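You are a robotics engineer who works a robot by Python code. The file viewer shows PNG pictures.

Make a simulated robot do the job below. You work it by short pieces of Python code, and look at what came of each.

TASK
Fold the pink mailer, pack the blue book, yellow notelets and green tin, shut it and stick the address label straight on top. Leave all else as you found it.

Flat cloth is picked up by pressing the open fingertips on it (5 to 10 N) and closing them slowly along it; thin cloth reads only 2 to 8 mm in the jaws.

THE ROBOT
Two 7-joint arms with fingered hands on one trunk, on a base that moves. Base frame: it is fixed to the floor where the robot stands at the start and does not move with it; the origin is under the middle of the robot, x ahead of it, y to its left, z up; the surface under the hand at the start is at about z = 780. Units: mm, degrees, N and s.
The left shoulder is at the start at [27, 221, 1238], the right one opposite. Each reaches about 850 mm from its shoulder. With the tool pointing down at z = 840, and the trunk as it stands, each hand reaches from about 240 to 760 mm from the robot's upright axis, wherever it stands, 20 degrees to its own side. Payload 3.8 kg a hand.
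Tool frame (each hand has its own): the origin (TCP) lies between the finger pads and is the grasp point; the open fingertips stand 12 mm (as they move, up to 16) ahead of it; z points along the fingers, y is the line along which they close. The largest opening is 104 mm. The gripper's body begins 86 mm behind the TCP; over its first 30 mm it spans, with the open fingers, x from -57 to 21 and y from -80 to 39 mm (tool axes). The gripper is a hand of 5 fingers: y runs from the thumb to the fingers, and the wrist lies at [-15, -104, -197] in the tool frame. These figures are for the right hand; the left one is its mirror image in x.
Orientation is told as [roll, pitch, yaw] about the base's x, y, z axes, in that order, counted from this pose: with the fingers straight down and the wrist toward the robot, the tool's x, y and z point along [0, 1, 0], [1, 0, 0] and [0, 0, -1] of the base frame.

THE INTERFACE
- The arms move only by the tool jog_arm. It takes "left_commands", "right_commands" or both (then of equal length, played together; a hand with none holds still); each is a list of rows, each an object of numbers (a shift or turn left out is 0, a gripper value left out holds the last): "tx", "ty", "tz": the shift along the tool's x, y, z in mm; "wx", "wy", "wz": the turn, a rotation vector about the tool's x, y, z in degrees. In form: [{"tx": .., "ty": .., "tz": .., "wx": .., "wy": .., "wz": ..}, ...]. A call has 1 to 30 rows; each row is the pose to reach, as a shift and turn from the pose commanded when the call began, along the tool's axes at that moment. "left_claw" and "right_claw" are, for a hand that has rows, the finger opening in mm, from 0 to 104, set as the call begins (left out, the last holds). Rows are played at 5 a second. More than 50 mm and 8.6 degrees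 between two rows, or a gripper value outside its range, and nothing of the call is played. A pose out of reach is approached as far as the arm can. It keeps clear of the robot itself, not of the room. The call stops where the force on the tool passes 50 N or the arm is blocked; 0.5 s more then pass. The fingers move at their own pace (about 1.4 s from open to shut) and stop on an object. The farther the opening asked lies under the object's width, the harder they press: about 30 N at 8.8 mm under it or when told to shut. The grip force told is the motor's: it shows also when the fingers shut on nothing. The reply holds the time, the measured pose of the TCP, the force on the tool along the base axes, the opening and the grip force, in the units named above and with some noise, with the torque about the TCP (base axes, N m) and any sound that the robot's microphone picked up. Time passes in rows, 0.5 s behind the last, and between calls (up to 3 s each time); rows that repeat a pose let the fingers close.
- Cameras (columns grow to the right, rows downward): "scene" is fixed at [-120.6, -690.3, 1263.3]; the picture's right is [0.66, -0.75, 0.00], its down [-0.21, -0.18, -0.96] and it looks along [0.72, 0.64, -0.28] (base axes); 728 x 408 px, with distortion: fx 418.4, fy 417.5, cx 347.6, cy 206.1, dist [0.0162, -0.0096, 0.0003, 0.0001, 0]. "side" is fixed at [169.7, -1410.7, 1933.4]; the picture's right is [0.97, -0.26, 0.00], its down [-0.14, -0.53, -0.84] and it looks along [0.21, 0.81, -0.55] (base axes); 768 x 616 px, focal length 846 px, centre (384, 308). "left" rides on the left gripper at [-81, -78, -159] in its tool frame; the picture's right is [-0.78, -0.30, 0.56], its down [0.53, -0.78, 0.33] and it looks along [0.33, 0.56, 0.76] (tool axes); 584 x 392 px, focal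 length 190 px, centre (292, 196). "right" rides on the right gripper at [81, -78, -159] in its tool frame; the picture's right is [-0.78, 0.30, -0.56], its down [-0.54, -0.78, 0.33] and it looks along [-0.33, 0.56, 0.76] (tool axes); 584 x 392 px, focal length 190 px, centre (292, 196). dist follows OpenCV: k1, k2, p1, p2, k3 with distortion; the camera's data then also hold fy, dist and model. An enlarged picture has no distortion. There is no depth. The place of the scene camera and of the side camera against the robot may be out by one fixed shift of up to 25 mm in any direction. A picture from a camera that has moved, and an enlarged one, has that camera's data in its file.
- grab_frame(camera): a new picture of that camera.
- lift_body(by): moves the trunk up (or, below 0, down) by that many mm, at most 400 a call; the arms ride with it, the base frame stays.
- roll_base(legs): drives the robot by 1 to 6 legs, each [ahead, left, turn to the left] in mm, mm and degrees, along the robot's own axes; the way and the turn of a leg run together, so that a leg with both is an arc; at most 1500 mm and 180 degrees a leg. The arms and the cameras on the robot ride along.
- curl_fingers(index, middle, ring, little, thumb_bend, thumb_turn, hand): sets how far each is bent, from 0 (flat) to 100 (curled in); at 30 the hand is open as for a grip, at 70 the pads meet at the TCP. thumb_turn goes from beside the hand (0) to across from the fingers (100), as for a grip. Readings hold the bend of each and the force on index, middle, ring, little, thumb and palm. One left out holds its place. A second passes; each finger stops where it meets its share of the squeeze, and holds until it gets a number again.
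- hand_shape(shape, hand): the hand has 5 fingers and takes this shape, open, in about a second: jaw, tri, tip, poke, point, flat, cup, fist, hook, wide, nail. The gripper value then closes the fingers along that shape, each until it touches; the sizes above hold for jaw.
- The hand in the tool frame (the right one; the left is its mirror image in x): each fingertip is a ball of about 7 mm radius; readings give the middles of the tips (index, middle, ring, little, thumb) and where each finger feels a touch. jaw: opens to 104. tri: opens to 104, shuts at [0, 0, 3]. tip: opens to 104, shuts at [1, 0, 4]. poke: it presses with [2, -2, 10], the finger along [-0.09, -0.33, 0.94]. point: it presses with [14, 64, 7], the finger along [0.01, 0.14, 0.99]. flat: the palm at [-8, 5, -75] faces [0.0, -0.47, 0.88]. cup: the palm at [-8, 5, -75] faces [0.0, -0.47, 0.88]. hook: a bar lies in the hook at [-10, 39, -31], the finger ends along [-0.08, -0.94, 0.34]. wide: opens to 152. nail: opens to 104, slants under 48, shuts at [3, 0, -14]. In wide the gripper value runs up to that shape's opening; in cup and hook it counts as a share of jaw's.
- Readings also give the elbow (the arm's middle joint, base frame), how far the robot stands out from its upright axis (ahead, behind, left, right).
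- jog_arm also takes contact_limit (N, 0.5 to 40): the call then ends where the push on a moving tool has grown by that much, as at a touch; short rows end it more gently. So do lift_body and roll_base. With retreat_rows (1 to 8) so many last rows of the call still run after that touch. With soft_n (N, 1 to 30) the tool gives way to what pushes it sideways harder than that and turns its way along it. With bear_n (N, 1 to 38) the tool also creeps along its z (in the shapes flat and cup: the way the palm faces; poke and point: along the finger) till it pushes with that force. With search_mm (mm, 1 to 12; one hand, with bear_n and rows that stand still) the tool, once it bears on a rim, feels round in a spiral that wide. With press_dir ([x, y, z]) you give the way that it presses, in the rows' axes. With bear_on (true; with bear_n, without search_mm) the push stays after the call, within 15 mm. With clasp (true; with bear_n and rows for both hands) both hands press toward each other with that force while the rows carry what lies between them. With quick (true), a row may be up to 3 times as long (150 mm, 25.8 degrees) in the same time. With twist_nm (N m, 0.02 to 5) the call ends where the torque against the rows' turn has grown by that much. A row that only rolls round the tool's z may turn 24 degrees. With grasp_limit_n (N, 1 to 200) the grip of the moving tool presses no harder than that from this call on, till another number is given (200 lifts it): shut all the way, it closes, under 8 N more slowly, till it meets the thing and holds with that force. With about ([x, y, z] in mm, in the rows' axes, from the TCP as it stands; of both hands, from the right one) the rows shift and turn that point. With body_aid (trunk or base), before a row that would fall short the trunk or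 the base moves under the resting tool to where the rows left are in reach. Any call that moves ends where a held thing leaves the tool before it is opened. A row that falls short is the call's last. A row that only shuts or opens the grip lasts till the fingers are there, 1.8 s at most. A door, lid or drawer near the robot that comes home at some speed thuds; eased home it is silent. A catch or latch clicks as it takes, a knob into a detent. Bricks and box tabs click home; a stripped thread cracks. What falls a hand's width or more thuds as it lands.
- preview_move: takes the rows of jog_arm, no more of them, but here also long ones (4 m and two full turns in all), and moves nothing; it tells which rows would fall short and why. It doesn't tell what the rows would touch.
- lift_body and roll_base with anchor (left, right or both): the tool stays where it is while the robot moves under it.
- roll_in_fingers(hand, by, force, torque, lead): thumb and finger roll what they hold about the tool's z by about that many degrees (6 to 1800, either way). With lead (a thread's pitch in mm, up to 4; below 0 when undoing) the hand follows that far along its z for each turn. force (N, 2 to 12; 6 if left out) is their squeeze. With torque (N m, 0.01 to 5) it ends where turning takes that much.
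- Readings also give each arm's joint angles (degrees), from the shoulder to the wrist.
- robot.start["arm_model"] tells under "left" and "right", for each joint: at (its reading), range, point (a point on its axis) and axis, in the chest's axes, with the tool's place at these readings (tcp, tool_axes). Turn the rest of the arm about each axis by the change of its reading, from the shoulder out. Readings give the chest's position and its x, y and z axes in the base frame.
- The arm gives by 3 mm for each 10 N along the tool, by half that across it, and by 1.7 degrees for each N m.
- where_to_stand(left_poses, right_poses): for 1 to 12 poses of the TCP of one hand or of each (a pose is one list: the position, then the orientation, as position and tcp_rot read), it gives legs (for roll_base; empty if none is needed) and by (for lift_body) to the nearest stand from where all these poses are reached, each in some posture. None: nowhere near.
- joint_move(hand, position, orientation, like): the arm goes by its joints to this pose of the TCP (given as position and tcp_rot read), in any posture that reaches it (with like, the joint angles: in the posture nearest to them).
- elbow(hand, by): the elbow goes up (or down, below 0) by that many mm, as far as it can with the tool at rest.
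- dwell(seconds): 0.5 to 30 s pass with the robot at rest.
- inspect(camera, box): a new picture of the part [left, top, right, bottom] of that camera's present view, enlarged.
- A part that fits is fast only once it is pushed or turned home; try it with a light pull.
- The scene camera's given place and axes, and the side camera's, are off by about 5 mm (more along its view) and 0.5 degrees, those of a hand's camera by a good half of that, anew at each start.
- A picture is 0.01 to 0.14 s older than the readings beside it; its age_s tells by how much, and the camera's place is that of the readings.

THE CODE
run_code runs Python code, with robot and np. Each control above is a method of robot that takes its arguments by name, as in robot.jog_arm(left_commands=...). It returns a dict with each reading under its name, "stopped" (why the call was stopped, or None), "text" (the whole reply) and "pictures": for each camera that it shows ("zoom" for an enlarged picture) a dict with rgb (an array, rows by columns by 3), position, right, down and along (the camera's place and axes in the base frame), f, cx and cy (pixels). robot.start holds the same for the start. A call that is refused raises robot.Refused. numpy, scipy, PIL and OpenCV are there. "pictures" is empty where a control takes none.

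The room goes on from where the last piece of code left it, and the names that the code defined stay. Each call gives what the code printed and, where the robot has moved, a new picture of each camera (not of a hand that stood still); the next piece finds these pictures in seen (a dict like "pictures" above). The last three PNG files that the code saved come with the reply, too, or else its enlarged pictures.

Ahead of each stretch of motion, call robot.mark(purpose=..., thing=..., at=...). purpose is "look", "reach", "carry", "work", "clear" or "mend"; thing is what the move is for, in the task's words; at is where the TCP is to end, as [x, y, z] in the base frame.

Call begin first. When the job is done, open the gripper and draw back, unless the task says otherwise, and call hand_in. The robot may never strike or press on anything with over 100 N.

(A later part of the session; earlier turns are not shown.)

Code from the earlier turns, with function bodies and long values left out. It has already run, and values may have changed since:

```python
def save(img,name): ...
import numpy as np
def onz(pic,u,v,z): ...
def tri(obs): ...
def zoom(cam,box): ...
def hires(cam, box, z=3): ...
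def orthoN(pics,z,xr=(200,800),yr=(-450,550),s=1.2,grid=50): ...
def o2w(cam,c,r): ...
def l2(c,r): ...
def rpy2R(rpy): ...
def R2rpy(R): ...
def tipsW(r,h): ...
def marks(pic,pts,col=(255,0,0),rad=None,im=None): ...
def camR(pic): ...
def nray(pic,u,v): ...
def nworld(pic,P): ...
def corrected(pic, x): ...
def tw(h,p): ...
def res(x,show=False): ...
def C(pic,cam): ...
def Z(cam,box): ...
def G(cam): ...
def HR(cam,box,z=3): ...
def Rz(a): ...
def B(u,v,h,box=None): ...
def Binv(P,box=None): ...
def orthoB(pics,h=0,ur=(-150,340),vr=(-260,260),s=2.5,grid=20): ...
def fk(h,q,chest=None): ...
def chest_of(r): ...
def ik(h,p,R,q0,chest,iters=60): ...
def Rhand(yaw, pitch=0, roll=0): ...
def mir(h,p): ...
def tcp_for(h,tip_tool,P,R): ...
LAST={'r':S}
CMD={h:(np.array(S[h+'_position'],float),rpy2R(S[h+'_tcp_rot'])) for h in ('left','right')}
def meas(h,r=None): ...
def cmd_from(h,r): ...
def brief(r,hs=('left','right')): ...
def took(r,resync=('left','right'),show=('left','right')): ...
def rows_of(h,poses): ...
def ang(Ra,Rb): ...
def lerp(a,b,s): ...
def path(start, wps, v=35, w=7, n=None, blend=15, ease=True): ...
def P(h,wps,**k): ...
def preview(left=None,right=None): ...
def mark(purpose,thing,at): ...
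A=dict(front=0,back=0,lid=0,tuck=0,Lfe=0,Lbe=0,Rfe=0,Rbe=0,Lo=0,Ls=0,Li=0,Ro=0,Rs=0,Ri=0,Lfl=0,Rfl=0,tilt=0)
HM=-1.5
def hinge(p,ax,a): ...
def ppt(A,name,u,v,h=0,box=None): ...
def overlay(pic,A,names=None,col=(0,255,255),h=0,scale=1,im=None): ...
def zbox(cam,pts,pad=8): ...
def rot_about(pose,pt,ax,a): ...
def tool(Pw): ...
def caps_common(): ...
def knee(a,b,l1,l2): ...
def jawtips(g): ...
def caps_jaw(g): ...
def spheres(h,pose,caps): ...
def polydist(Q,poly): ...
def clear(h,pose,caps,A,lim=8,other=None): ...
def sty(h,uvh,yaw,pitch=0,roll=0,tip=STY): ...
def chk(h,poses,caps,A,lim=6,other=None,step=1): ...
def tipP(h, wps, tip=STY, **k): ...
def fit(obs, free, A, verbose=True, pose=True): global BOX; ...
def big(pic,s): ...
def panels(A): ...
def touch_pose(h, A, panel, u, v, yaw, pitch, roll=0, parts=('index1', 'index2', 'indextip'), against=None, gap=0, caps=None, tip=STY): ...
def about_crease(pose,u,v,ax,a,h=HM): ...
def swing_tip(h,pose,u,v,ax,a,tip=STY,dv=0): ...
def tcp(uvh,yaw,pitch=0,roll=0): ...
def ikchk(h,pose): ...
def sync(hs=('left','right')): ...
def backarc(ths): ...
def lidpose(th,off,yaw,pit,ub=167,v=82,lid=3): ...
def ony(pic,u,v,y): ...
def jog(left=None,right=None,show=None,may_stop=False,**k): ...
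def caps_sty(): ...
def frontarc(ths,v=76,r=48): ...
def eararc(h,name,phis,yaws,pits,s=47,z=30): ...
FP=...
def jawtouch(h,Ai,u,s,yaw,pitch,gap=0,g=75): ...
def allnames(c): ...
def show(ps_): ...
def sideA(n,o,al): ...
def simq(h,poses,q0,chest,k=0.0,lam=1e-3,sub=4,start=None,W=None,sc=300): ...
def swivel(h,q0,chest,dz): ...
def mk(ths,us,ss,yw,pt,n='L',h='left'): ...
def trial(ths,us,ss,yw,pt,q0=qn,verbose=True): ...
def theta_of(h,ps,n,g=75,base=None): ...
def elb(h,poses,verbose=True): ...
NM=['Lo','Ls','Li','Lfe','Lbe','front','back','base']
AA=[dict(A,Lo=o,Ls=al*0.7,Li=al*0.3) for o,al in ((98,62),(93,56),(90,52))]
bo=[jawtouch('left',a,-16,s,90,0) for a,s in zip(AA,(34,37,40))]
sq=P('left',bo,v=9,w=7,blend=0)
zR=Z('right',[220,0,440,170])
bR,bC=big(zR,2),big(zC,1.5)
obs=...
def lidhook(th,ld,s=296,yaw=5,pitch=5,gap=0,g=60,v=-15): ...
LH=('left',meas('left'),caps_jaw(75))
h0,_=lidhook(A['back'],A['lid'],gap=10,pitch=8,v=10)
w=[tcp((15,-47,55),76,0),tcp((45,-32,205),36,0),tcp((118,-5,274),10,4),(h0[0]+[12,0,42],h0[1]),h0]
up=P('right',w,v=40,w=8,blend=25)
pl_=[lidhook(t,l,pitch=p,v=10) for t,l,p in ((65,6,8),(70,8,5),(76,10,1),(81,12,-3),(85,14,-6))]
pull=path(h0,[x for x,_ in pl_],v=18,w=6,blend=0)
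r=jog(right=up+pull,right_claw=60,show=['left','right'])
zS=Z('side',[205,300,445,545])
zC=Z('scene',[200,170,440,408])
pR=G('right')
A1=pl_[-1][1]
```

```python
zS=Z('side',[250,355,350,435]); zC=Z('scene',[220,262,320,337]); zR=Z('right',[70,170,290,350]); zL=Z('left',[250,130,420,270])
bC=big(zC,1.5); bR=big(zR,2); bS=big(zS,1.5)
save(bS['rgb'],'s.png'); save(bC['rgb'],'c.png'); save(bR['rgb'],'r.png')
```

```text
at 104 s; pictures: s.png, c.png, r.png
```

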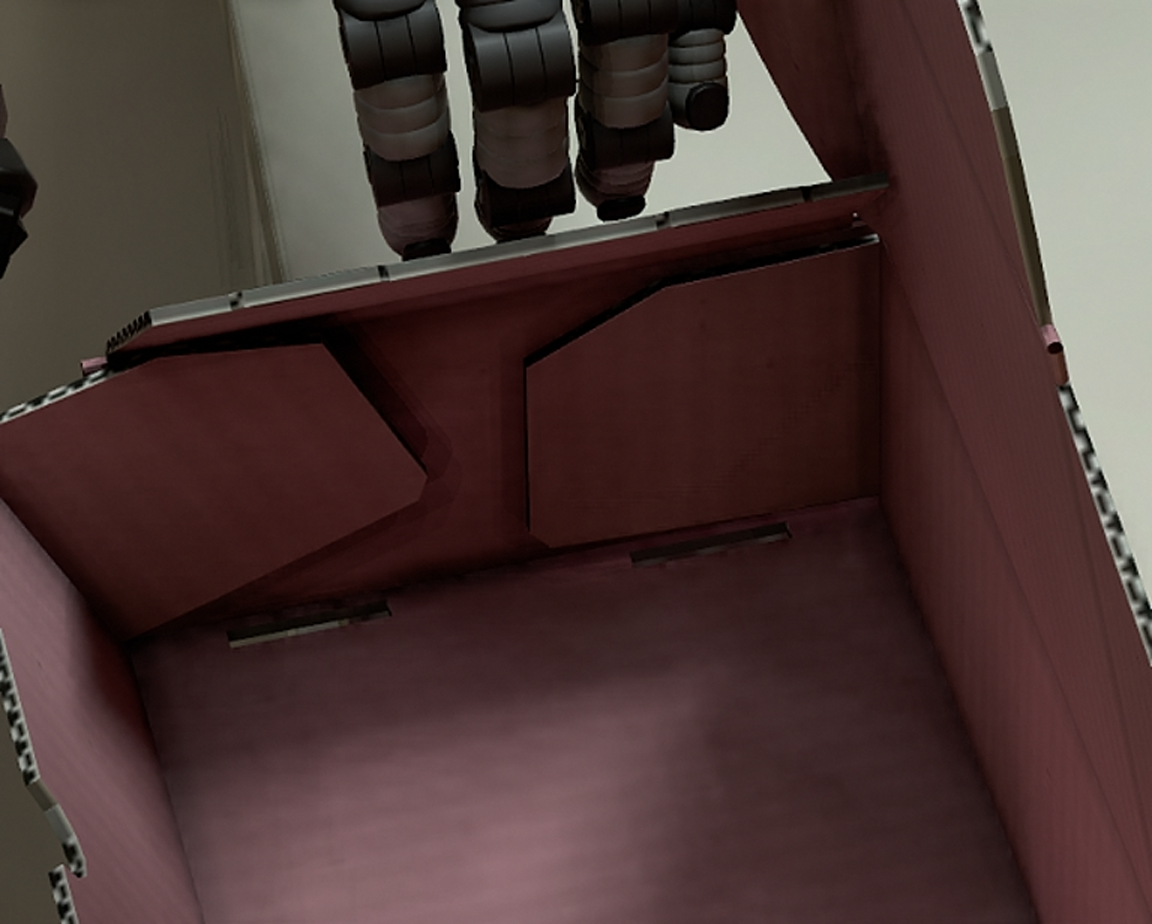

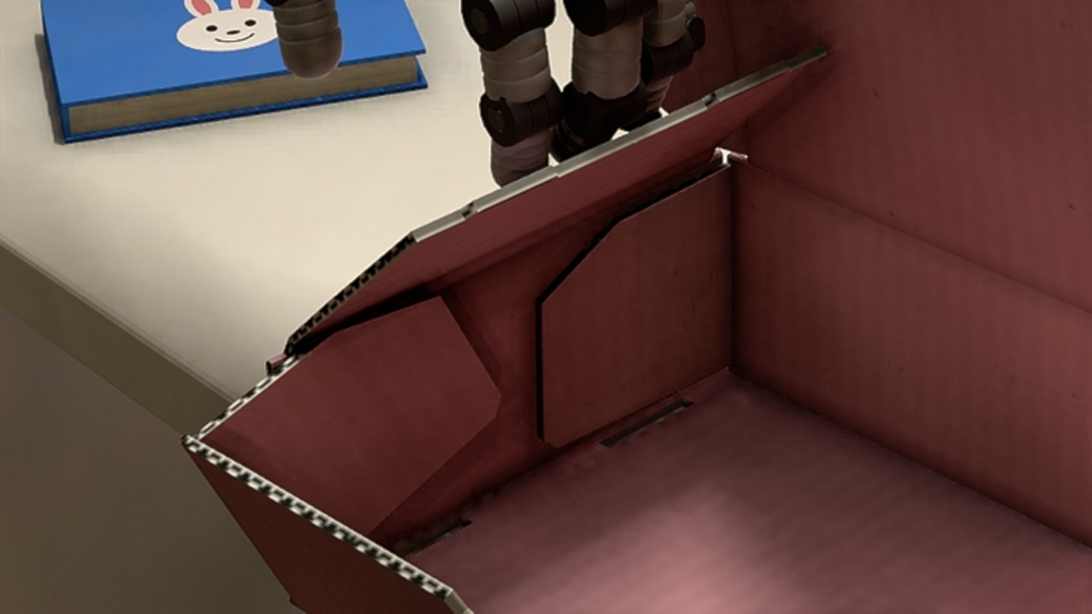

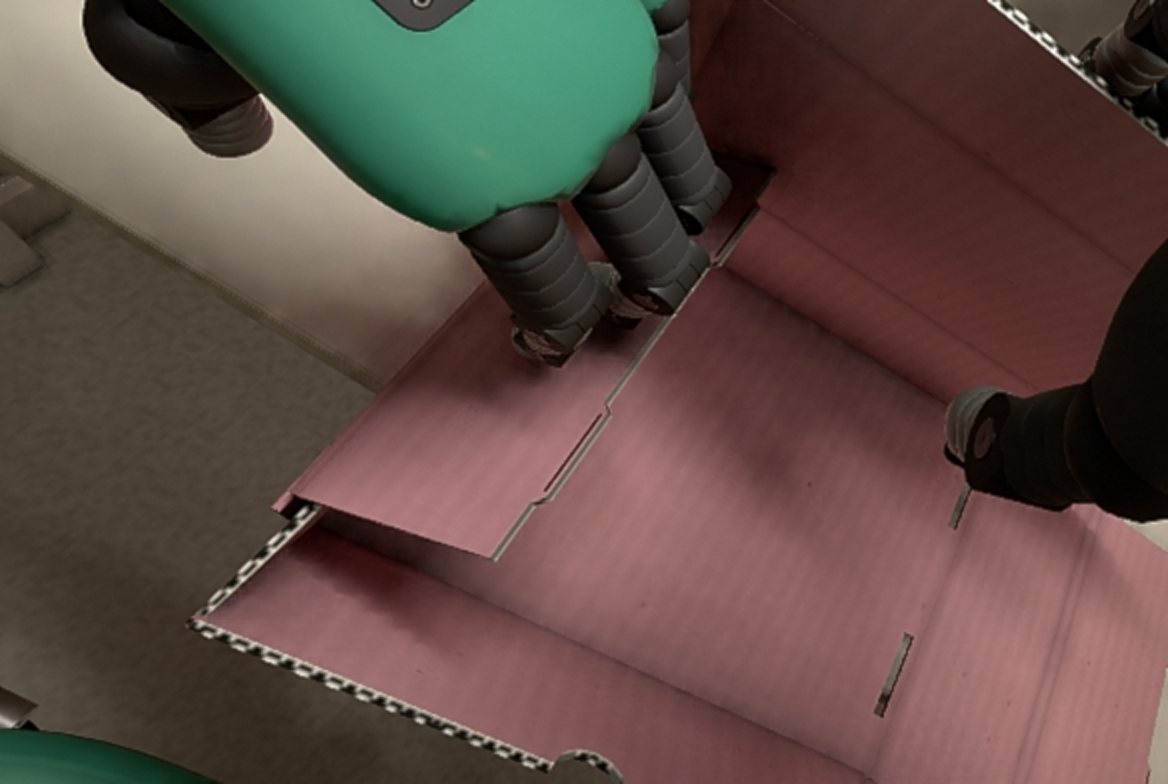

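```python
obs=[(bS,151,323,'Li',-63.5,238.8,0),(bC,414,241,'Li',-63.5,238.8,0),(bR,497,561,'Li',-63.5,238.8,0),(bS,888,187,'Li',63.5,238.8,0),(bC,828,53,'Li',63.5,238.8,0),(bR,777,172,'Li',63.5,238.8,0),
 (bS,81,361,'Lo',-70.5,171.5,-3),(bC,266,362,'Lo',-70.5,171.5,-3),(bR,273,507,'Lo',-70.5,171.5,-3),(bR,293,493,'Li',-66.7,177,-3),(bC,288,338,'Li',-66.7,177,-3),
 (bS,321,345,'Lfe',-114,170,0),(bC,441,297,'Lfe',-114,170,0),(bS,427,476,'Lfe',-76.5,170,0),(bC,501,396,'Lfe',-76.5,170,0),
 (bS,527,366,'Lbe',114,169.5,0),(bC,542,302,'Lbe',114,169.5,0),(bS,552,547,'Lbe',72,166,0),(bC,557,448,'Lbe',72,166,0),(bS,665,288,'Lbe',127,144,0),(bC,616,222,'Lbe',127,144,0),
 (bC,193,437,'front',-132.3,105.3,0),(bR,196,619,'front',-132.3,105.3,0),(bC,730,367,'base',69,105.3,0),(bS,1060,350,'lid',266,-96.5,0)]
A.update(A1); fit(obs,['front','back','Lfe','Lbe','Lo','Ls','Li','lid'],A); print(HM)
for n,u,v in (('Lfe',-127.5,144),('Lfe',-114,170),('Lbe',127,144),('Lbe',114,169.5),('Lo',0,171.5),('Li',0,177),('Li',0,238.8)): print(n,u,v,Binv(ppt(A,n,u,v)).round(1))
Tm=panels(A)['Li'][0]; print(((Binv(tipsW(LAST['r'],'left'))-Tm[:3,3])@Tm[:3,:3]).round(1))
```

```text
c [ 335.7 -179.5] yaw 2.67 {'front': np.float64(64.5), 'back': np.float64(87.8), 'Lfe': np.float64(97.0), 'Lbe': np.float64(89.0), 'Lo': np.float64(89.5), 'Ls': np.float64(19.6), 'Li': np.float64(29.3), 'lid': np.float64(9.3)} err [0.6 1.  0.3 1.4 0.4 0.4 0.7 0.6 0.7 0.9 1.6 0.4 0.2 0.2 0.4 0.3 0.7 0.
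 1.1 1.  0.9 1.3 0.4 0.9 0.3]
-1.5
Lfe -127.5 144 [-59.6  99.1  67.8]
Lfe -114 170 [-30.5  95.9  66.7]
Lbe 127 144 [ 32.6 104.5  58. ]
Lbe 114 169.5 [  6.6 104.9  46. ]
Lo 0 171.5 [ -0.  106.4  62.7]
Li 0 177 [  0.  105.1  66.8]
Li 0 238.8 [ -0.   59.  107.9]
[[-13.8 212.7  -9.3]
 [  2.3 213.8  -8.6]
 [ 21.3 216.7 -10.8]
 [ 34.7 224.4 -20.7]
 [ -6.7 147.1 -68.9]]
at 104 s; pictures: none, as the robot has not moved
```

```python
sync(('left',)); print(Binv(CMD['left'][0]).round(1))
AA=[dict(A,Lo=89.5,Ls=22,Li=al-22) for al in (56,63,70,77,84,90)]
ro=[jawtouch('left',a,-14,36,90,0) for a in AA]; show(ro)
mark('work','left side wall of the pink mailer',ro[-1][0])
r=jog(left=ro,contact_limit=3,show=['left','right'])
print(Binv(tipsW(r,'left')).round(1)); print(r['left_touch'])
zS=Z('side',[250,355,350,435]); zC=Z('scene',[220,262,320,337]); zR=Z('right',[70,170,290,350])
bC=big(zC,1.5); bR=big(zR,2); bS=big(zS,1.5)
save(bS['rgb'],'s.png'); save(bC['rgb'],'c.png'); save(bR['rgb'],'r.png')
```

```text
[ -8.7 128.2 102.5]
0 [ -8. 125.  99.] [  0.   0. -90.]
1 [ -8. 122.  96.] [  0.   0. -90.]
2 [ -8. 120.  92.] [  0.   0. -90.]
3 [ -8. 117.  88.] [  0.   0. -90.]
4 [ -8. 116.  84.] [  0.   0. -90.]
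5 [ -8. 114.  81.] [  0.   0. -90.]
t 105.0 stopped: stopped in row 5 (left hand): the force on the tool changed by as much as was asked; the commanded pose now lies on the row's line, as far along as the tool got
  left p [322.3, -59.0, 877.4] uvh [ -7.8 121.   93.8] rot [0.3, 0.0, -87.4] F [-0.3, 1.8, 3.1] gap 72.9 grip 0.0 ff [2.7, 0.1, 0.0, 0.0, 0.0, 0.6] q [24, 24, -26, 102, 62, -87, -53]
  right p [355.6, -171.6, 1008.6] uvh [ 20.2   7.  225. ] rot [0.0, -5.8, 7.0] F [0.5, -0.4, -0.1] gap 60.6 grip 0.1 ff [0.8, 0.1, 0.0, 0.1, 0.0, 0.0] q [73, 39, -78, 124, 35, -86, 74]
  | left joints allow a turn about the tool's z of: [110.0, -130.0]
  | stops so far: 1
  | stopped in row 5 (left hand): the force on the tool changed by as much as was asked; the commanded pose now lies on the row's line, as far along as the tool got
[[-14.2  77.2  89.5]
 [  2.9  76.7  90. ]
 [ 20.9  75.4  93.6]
 [ 34.1  76.2 106.2]
 [ -7.7 165.8  90.9]]
[[-10.2, 47.8, 11.6], None, None, None, None]
at 105 s; pictures: scene, left, side, s.png, c.png, r.png
```

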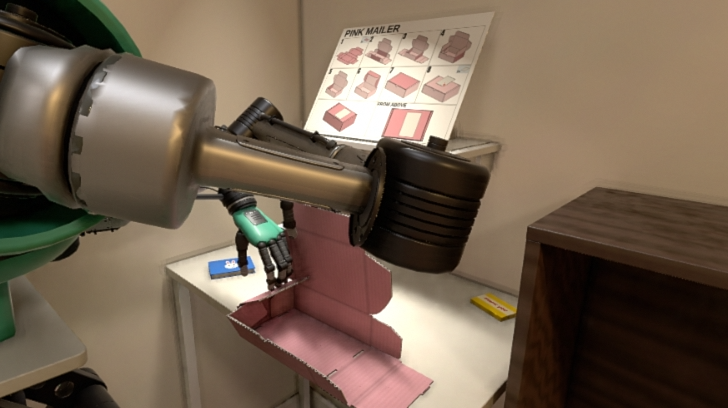

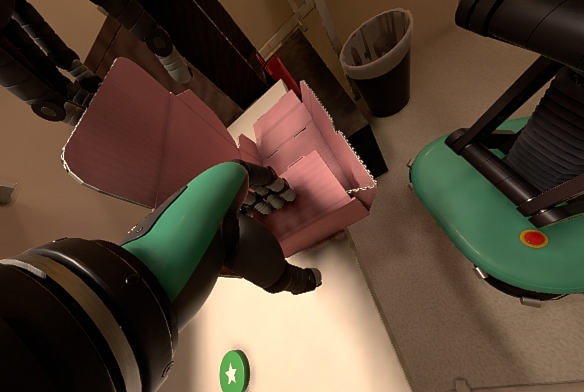

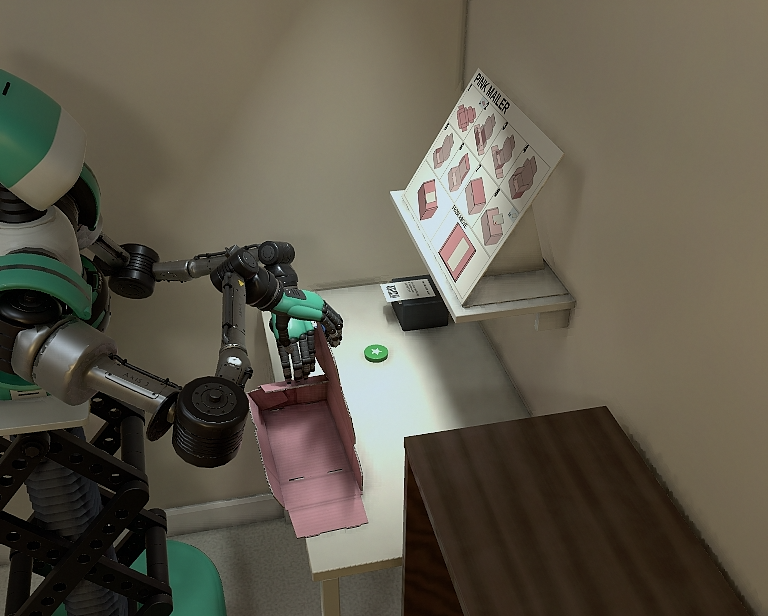

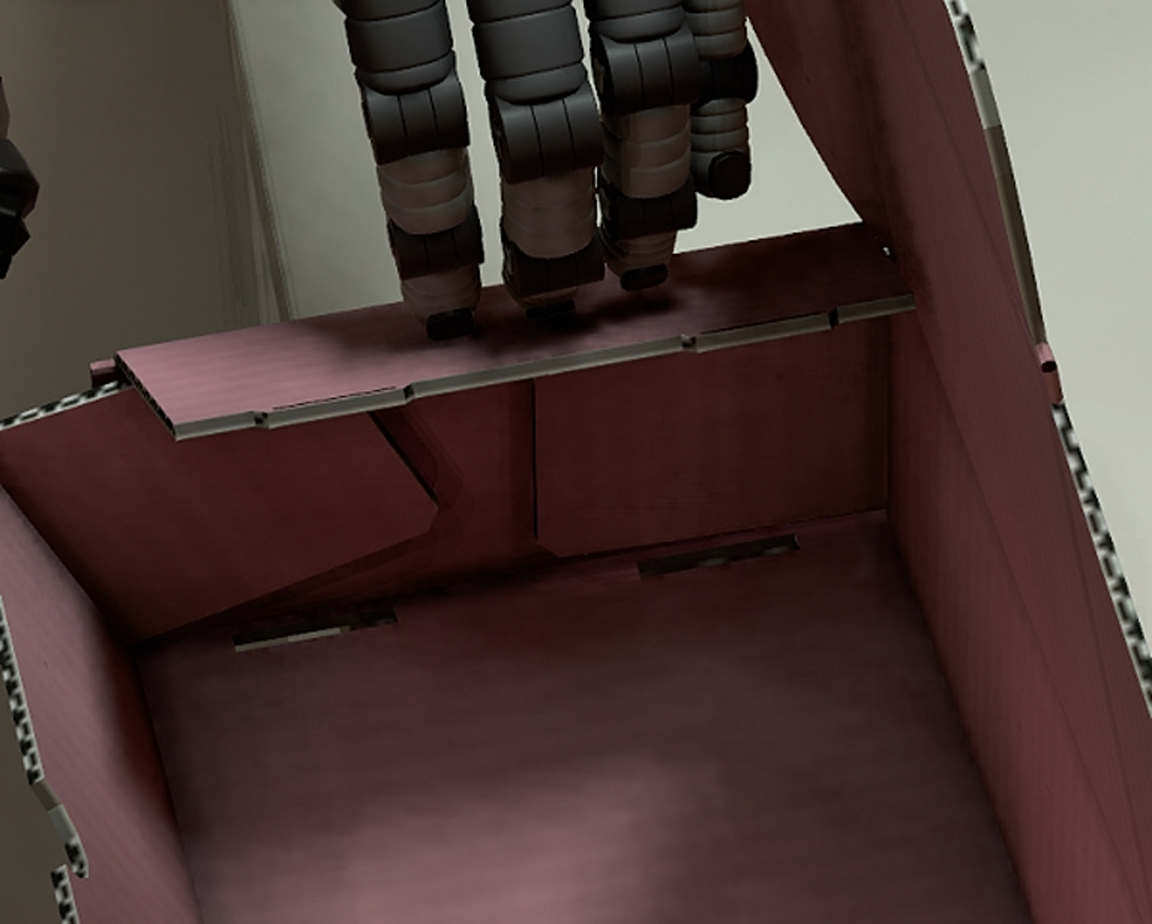

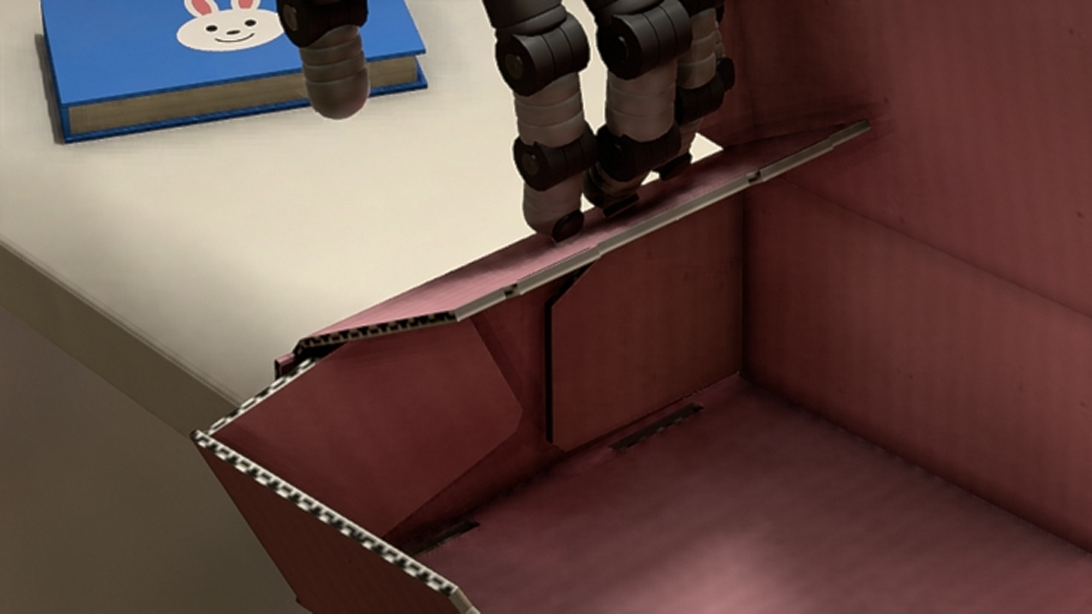

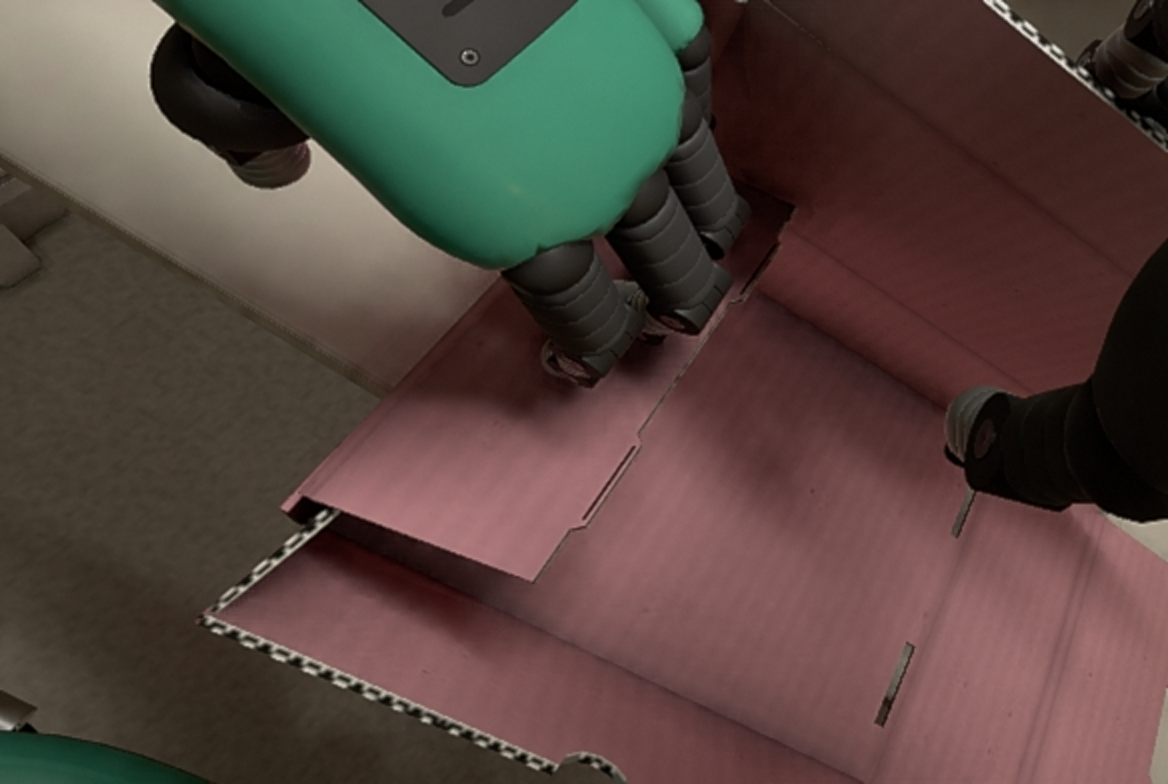

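```python
obs=[(bS,176,440,'Li',-63.5,238.8,0),(bC,457,320,'Li',-63.5,238.8,0),(bR,533,582,'Li',-63.5,238.8,-1),(bS,916,308,'Li',63.5,238.8,0),(bC,873,126,'Li',63.5,238.8,0),(bR,795,209,'Li',63.5,238.8,-1),
 (bS,90,364,'Lo',-70.5,171.5,-3),(bC,274,361,'Lo',-70.5,171.5,-3),(bR,281,507,'Lo',-70.5,171.5,-3),(bR,302,495,'Li',-66.7,177,-3),(bC,299,339,'Li',-66.7,177,-3),(bS,116,353,'Li',-66.7,177,-3),
 (bS,438,511,'Lfe',-76.5,170,0),(bC,523,411,'Lfe',-76.5,170,0),(bS,430,533,'Lfe',-72.5,166,0),
 (bC,552,306,'Lbe',114,169.5,0),(bS,560,556,'Lbe',72,166,0),(bC,567,452,'Lbe',72,166,0),
 (bC,202,432,'front',-132.3,105.3,0),(bR,204,617,'front',-132.3,105.3,0),(bC,740,371,'base',69,105.3,0),(bS,1055,370,'lid',266,-96.5,0)]
A.update(Li=42); fit(obs,['front','back','Lfe','Lbe','Lo','Ls','Li','lid'],A)
def rep():
    for n,u,v in (('Lfe',-127.5,144),('Lfe',-114,170),('Lbe',127,144),('Lbe',114,169.5),('Lo',0,171.5),('Li',0,177),('Li',0,238.8)): print(n,u,v,Binv(ppt(A,n,u,v)).round(1))
    Tm=panels(A)['Li'][0]; print(((Binv(tipsW(LAST['r'],'left'))-Tm[:3,3])@Tm[:3,:3]).round(1))
rep()
```

```text
c [ 335.4 -182. ] yaw 1.77 {'front': np.float64(65.1), 'back': np.float64(87.6), 'Lfe': np.float64(102.4), 'Lbe': np.float64(89.4), 'Lo': np.float64(88.9), 'Ls': np.float64(45.2), 'Li': np.float64(20.0), 'lid': np.float64(9.5)} err [0.4 0.5 0.8 1.  0.3 0.7 0.9 0.6 0.6 2.  0.3 1.1 0.2 0.3 0.3 0.2 0.5 0.4
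 0.8 0.6 0.6 0.4]
Lfe -127.5 144 [-59.6  95.5  67.3]
Lfe -114 170 [-30.9  90.   65.8]
Lbe 127 144 [ 32.7 104.2  58.1]
Lbe 114 169.5 [  6.7 104.5  46.1]
Lo 0 171.5 [ -0.  107.   62.7]
Li 0 177 [ -0.  104.   65.3]
Li 0 238.8 [ 0.  48.4 92.2]
[[-15.1 209.7 -11.1]
 [  2.  210.1 -11.4]
 [ 20.  212.6 -14.2]
 [ 33.2 217.1 -26.1]
 [-10.  130.5 -51. ]]
at 105 s; pictures: none, as the robot has not moved
```

```python
sync(('right',))
LH=('left',meas('left'),caps_jaw(75))
Arel=dict(A,back=74,lid=7,tuck=0)
fh=tcp((-54,-25,28),4,17.6)
w=[tcp((58,5,232),5,-2),tcp((72,2,272),5,0),tcp((10,-10,262),5,6),tcp((-50,-24,150),4,15),tcp((-60,-25,60),4,17.6),tcp((-56,-25,32),4,17.6)]
dn=P('right',w,v=36,w=7,blend=22); show(dn)
chk('right',dn,caps_jaw(104),Arel,lim=8,other=LH); o=elb('right',dn)
print(Binv(fh[0]+np.array(jawtips(104))@fh[1].T).round(1))
r=preview(right=dn)
```

```text
0 [ 36.   7. 228.] [ 0. -4.  5.]
1 [ 63.   4. 248.] [ 0. -1.  5.]
2 [ 51.  -2. 269.] [0. 2. 5.]
3 [ 17.  -9. 261.] [0. 5. 5.]
4 [ -5. -13. 234.] [0. 8. 5.]
5 [-22. -17. 203.] [ 0. 11.  4.]
6 [-38. -21. 172.] [ 0. 13.  4.]
7 [-51. -24. 139.] [ 0. 15.  4.]
8 [-55. -25. 104.] [ 0. 16.  4.]
9 [-59. -25.  69.] [ 0. 17.  4.]
10 [-58. -25.  44.] [ 0. 18.  4.]
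11 [-56. -25.  32.] [ 0. 18.  4.]
0 {'ringtip|tuck': 6.6}
1 {'indextip|tuck': -2.8, 'middletip|tuck': -1.3, 'index2|tuck': 0.4, 'ringtip|tuck': 1.0, 'middle2|tuck': 2.9, 'ring2|tuck': 6.3}
11 {'thumb1|front': 1.1, 'middletip|base': 3.1, 'indextip|base': 3.3, 'middletip|table': 6.2, 'indextip|table': 6.4, 'ringtip|base': 6.9}
right elbow x 126.0 177.0 y -541.0 -507.0 z 1097.0 1182.0 q end [ 58.  41. -87. 113.  39. -75.  71.] margin [ 91.  59.  60.  21. 110.  24. 100.]
[[   0.5  -15.2    6.3]
 [   1.6  -32.1    6.1]
 [   4.9  -47.9    9.9]
 [   8.9  -62.7   28.9]
 [-112.   -29.1   43.3]]
preview: every row is in reach
right fingertips at the last pose, as now bent (base frame): [[314.0, -199.0, 801.0], [315.0, -216.0, 801.0], [319.0, -232.0, 804.0], [326.0, -246.0, 815.0], [243.0, -212.0, 824.0]]
at 105 s; pictures: scene, side
```

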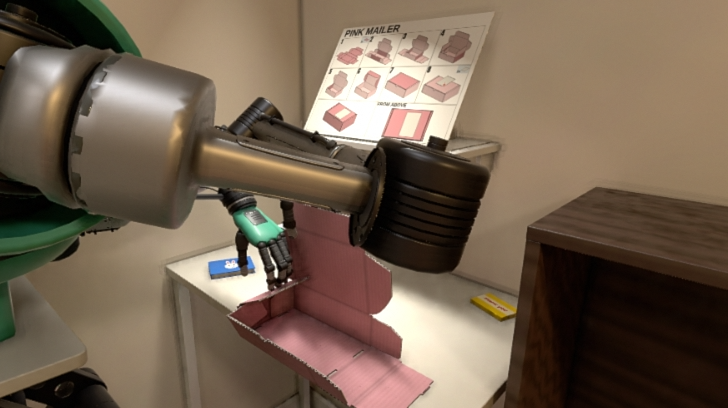

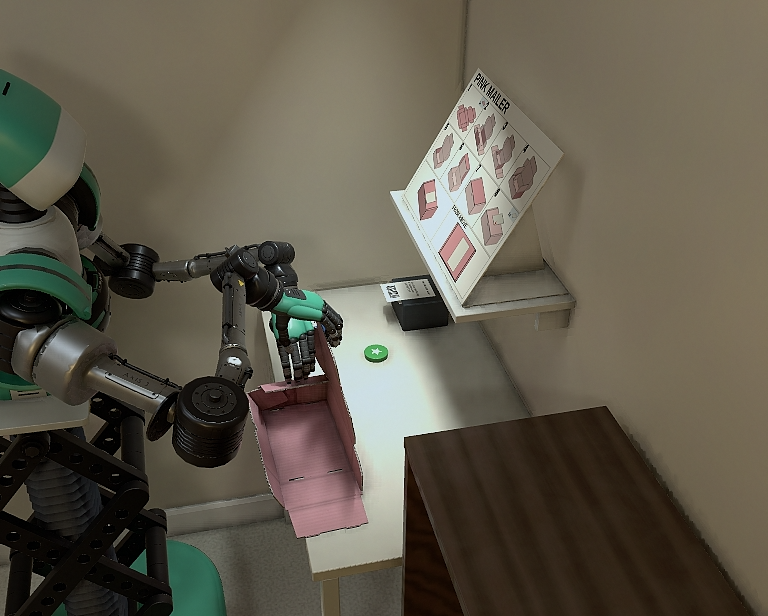

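```python
rel=[tcp((30,7,227),5,-5),tcp((46,6,232),5,-3),tcp((60,5,244),5,-2),tcp((66,3,266),5,0)]
w=[tcp((62,0,286),5,1),tcp((8,-10,272),5,6),tcp((-48,-24,160),4,15),tcp((-60,-25,66),4,17.6)]
dn=rel+path(rel[-1],w,v=36,w=7,blend=18); show(dn)
for a in (Arel,dict(Arel,back=80)): chk('right',dn[3:],caps_jaw(104),a,lim=8,other=LH)
mark('reach','front wall of the pink mailer',dn[-1][0])
r=jog(right=dn,right_claw=104,show=['left','right'])
zS=Z('side',[205,300,445,545]); zC=Z('scene',[215,262,335,352]); pR=G('right')
bC=big(zC,1.5); bR=big(pR,2)
save(overlay(bR,Arel),'r.png'); save(overlay(zS,Arel),'s.png'); save(overlay(bC,Arel),'c.png')
```

```text
0 [ 30.   7. 227.] [ 0. -5.  5.]
1 [ 46.   6. 232.] [ 0. -3.  5.]
2 [ 60.   5. 244.] [-0. -2.  5.]
3 [ 66.   3. 266.] [0. 0. 5.]
4 [ 61.   0. 281.] [-0.  1.  5.]
5 [ 28.  -6. 277.] [0. 4. 5.]
6 [  2. -12. 259.] [0. 7. 5.]
7 [-14. -15. 229.] [0. 9. 5.]
8 [-29. -19. 198.] [ 0. 12.  4.]
9 [-44. -23. 168.] [ 0. 14.  4.]
10 [-51. -24. 135.] [ 0. 16.  4.]
11 [-55. -25. 101.] [ 0. 17.  4.]
12 [-58. -25.  78.] [ 0. 17.  4.]
13 [-60. -25.  66.] [-0. 18.  4.]
t 108.3 stopped: None
  left p [322.8, -61.4, 876.9] uvh [ -8.9 120.9  93.3] rot [0.1, 0.0, -87.3] F [0.7, 0.7, 2.3] gap 73.5 grip 0.1 ff [2.7, 0.0, 0.1, 0.1, 0.1, 0.1] q [24, 24, -26, 102, 62, -87, -53]
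  right p [276.4, -209.4, 848.5] uvh [-59.9 -25.6  64.9] rot [-0.1, 17.4, 5.9] F [0.8, -0.6, 0.1] gap 98.0 grip 0.0 ff [0.1, 0.0, 0.0, 0.1, 0.0, 0.0] q [59, 43, -84, 117, 41, -79, 71]
  | right joints allow a turn about the tool's z of: [110.0, -220.0]
  | stops so far: 1
at 108 s; pictures: scene, right, side, r.png, s.png, c.png
```

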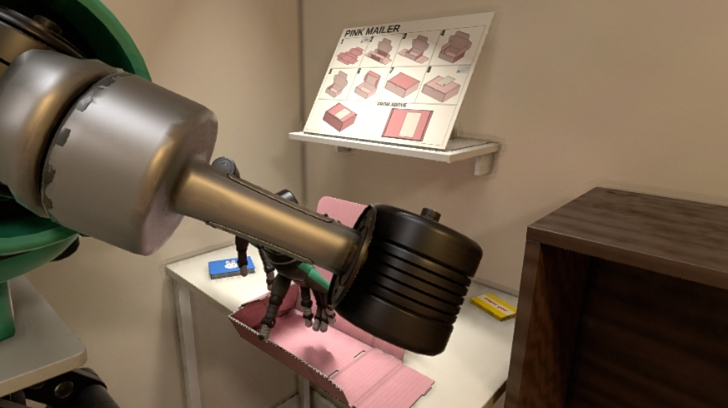

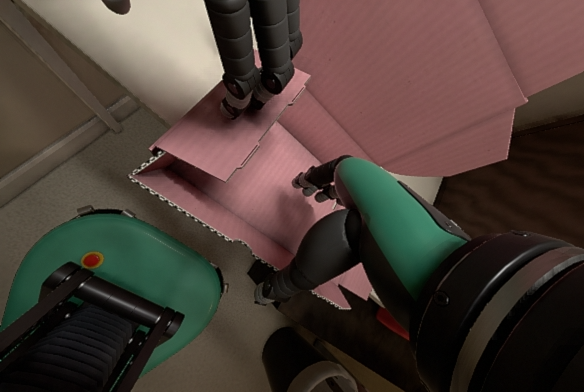

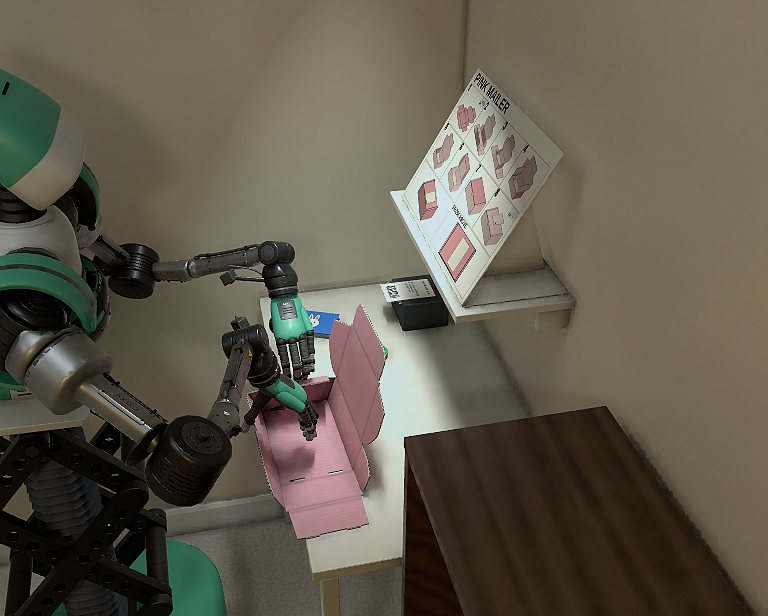

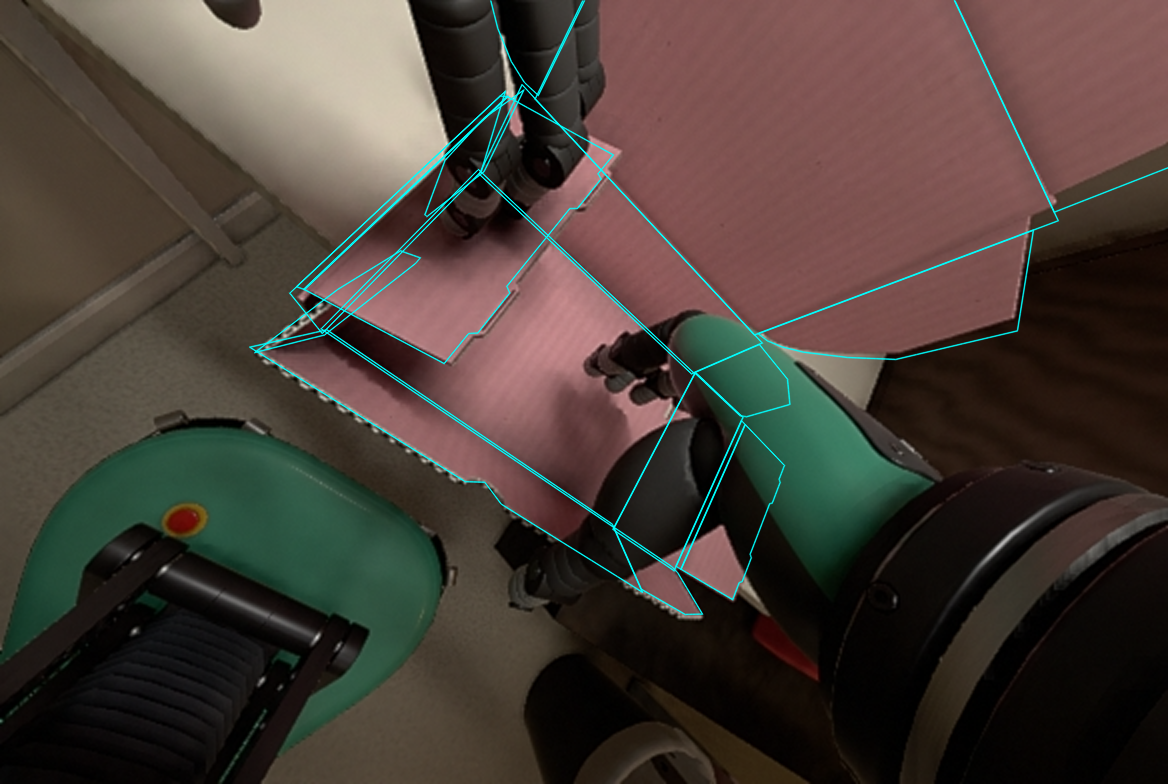

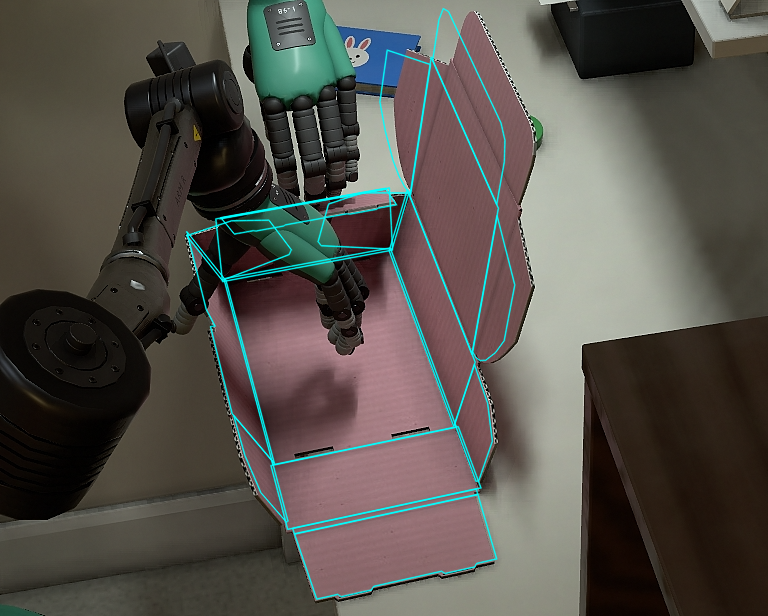

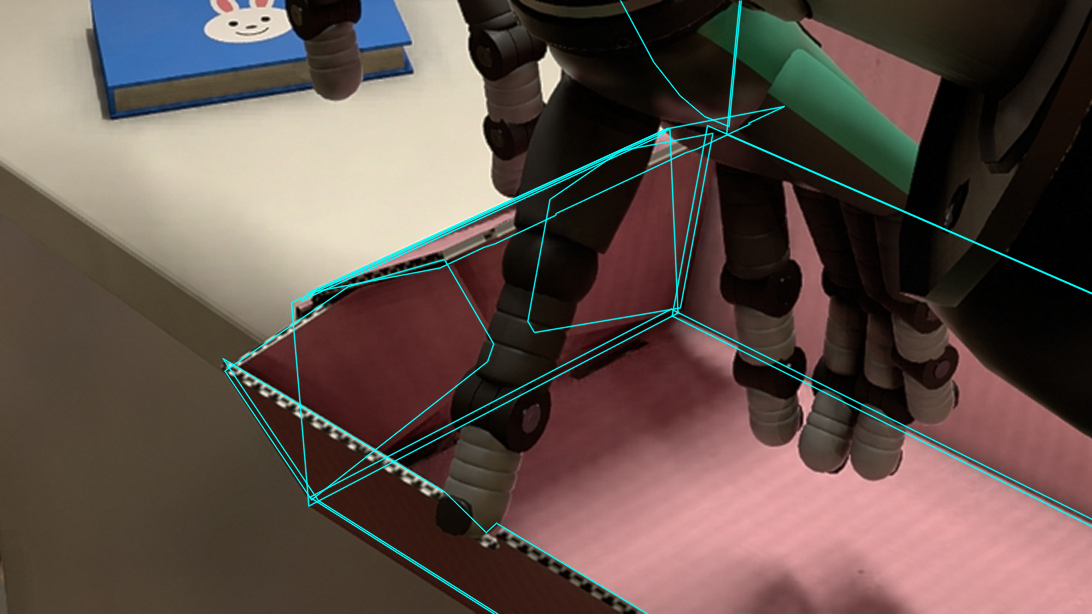

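```python
obs=[(bR,451,362,'Li',-63.5,238.8,0),(bR,622,152,'Li',63.5,238.8,0),(bC,446,260,'Li',-63.5,238.8,0),(bR,296,293,'Lo',-70.5,171.5,-3),(bC,294,309,'Lo',-70.5,171.5,-3),
 (bR,262,351,'front',-132.3,105.3,0),(bC,230,364,'front',-132.3,105.3,0),(zS,315,602,'Ri',-63.5,-238.8,-1),(zS,495,561,'Ri',63.5,-238.8,-1),(zS,408,52,'Lfl',241,150.5,0),(zS,531,287,'Rfl',241,-150.5,0),
 (zS,519,205,'lid',266,-96.5,0),(bR,1052,200,'lid',266,-96.5,0),(bR,1014,317,'Rfl',241,-150.5,0),(zS,412,192,'back',131.7,105.3,0),(zS,479,361,'back',131.7,-105.3,0),(bC,676,313,'base',69,105.3,0)]
A.update(back=73,lid=2,tuck=0); fit(obs,['front','back','Lo','Li','lid','Lfl'],A); rep()
print(Binv(tipsW(LAST['r'],'right')).round(1))
```

```text
c [ 335.5 -183.7] yaw 1.61 {'front': np.float64(65.5), 'back': np.float64(71.0), 'Lo': np.float64(91.5), 'Li': np.float64(13.0), 'lid': np.float64(4.9), 'Lfl': np.float64(18.8)} err [1.1 0.5 1.  1.  1.5 2.4 1.5 0.7 0.9 2.7 1.2 3.2 1.8 0.5 1.1 1.9 1.2]
Lfe -127.5 144 [-59.2  95.5  67.3]
Lfe -114 170 [-30.5  90.   65.5]
Lbe 127 144 [ 51.3 104.2  66. ]
Lbe 114 169.5 [ 23.  104.5  62. ]
Lo 0 171.5 [ -0.  104.2  62.6]
Li 0 177 [ -0.  100.9  65.2]
Li 0 238.8 [-0.  47.5 96.3]
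[[-14.8 208.2  -9.4]
 [  2.3 208.6  -9.6]
 [ 20.3 211.2 -12.2]
 [ 33.6 216.6 -23.7]
 [-10.1 132.3 -55.3]]
[[  -4.9  -13.8   44.9]
 [  -4.4  -31.3   43.3]
 [  -1.7  -47.3   46. ]
 [   3.5  -62.3   66. ]
 [-116.9  -28.9   81.2]]
at 108 s; pictures: none, as the robot has not moved
```

```python
sync(('right',))
sq=[tcp((-59.5,-24,56),4,17.6),tcp((-57.5,-24,43),4,17.6),tcp((-55,-24,33),4,17.6),tcp((-54,-24,27),4,17.6),tcp((-54,-24,22),4,18)]
mark('work','front wall of the pink mailer',sq[-1][0])
r=jog(right=sq,show=['left','right']); print(Binv(tipsW(r,'right')).round(1))
assert 5<r['right_force'][2]<25
r=took(robot.curl_fingers(thumb_bend=54,hand='right'),resync=()); print(Binv(tipsW(r,'right')).round(1),r['right_bend'],r['right_touch'])
zS=Z('side',[230,345,370,480]); zC=Z('scene',[215,262,335,352]); zR=Z('right',[110,20,350,260])
bC=big(zC,1.5); bR=big(zR,2)
A1=dict(A,front=87,Lfe=90,Lbe=95)
save(overlay(bR,A1,names=NM),'r.png'); save(overlay(zS,A1,names=NM),'s.png'); save(bC['rgb'],'c.png')
```

```text
t 109.8 stopped: None
  left p [322.4, -61.4, 877.1] uvh [ -9.6 122.6  93.5] rot [0.2, 0.0, -87.2] F [0.2, 0.5, 3.6] gap 73.0 grip 0.0 ff [2.6, 0.0, 0.1, 0.1, 0.0, 0.0] q [24, 24, -26, 101, 62, -87, -53]
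  right p [284.5, -209.1, 809.1] uvh [-51.7 -24.   25.5] rot [-0.1, 16.6, 5.3] F [-1.3, -2.6, 14.5] gap 95.8 grip 0.1 ff [0.0, 12.0, 0.0, 0.0, 2.3, 0.0] q [56, 41, -86, 111, 37, -74, 71]
  | right joints allow a turn about the tool's z of: [70.0, -210.0]
  | stops so far: 1
[[   3.5  -14.3    6.3]
 [   2.8  -33.     6. ]
 [   6.4  -47.8    7.4]
 [  11.2  -62.9   27.4]
 [-111.5  -28.3   42.2]]
t 111.5 stopped: None
  left p [321.5, -60.6, 877.2] uvh [-10.5 123.4  93.6] rot [0.2, 0.1, -87.3] F [-0.2, 2.2, 2.1] gap 73.4 grip 0.1 ff [2.6, 0.0, 0.0, 0.0, 0.1, 0.0] q [24, 24, -26, 101, 62, -87, -53]
  right p [284.0, -209.4, 811.0] uvh [-52.2 -24.3  27.4] rot [-0.2, 16.2, 5.2] F [-3.7, -3.6, 15.8] gap 73.3 grip 8.5 ff [0.0, 14.3, 0.0, 0.0, 2.0, 0.0] q [56, 41, -86, 112, 36, -75, 72]
  | stops so far: 1
[[  3.2 -14.7   8.5]
 [  1.9 -31.5   7.9]
 [  6.  -48.2   9.7]
 [ 10.6 -63.3  29.8]
 [-82.9 -21.5  32. ]] [30.0, 31.0, 30.0, 30.0, 55.0, 97.0] [None, [-8.5, 60.6, 10.7], None, None, [4.8, -29.4, -26.5]]
at 111 s; pictures: scene, right, side, r.png, s.png, c.png
```

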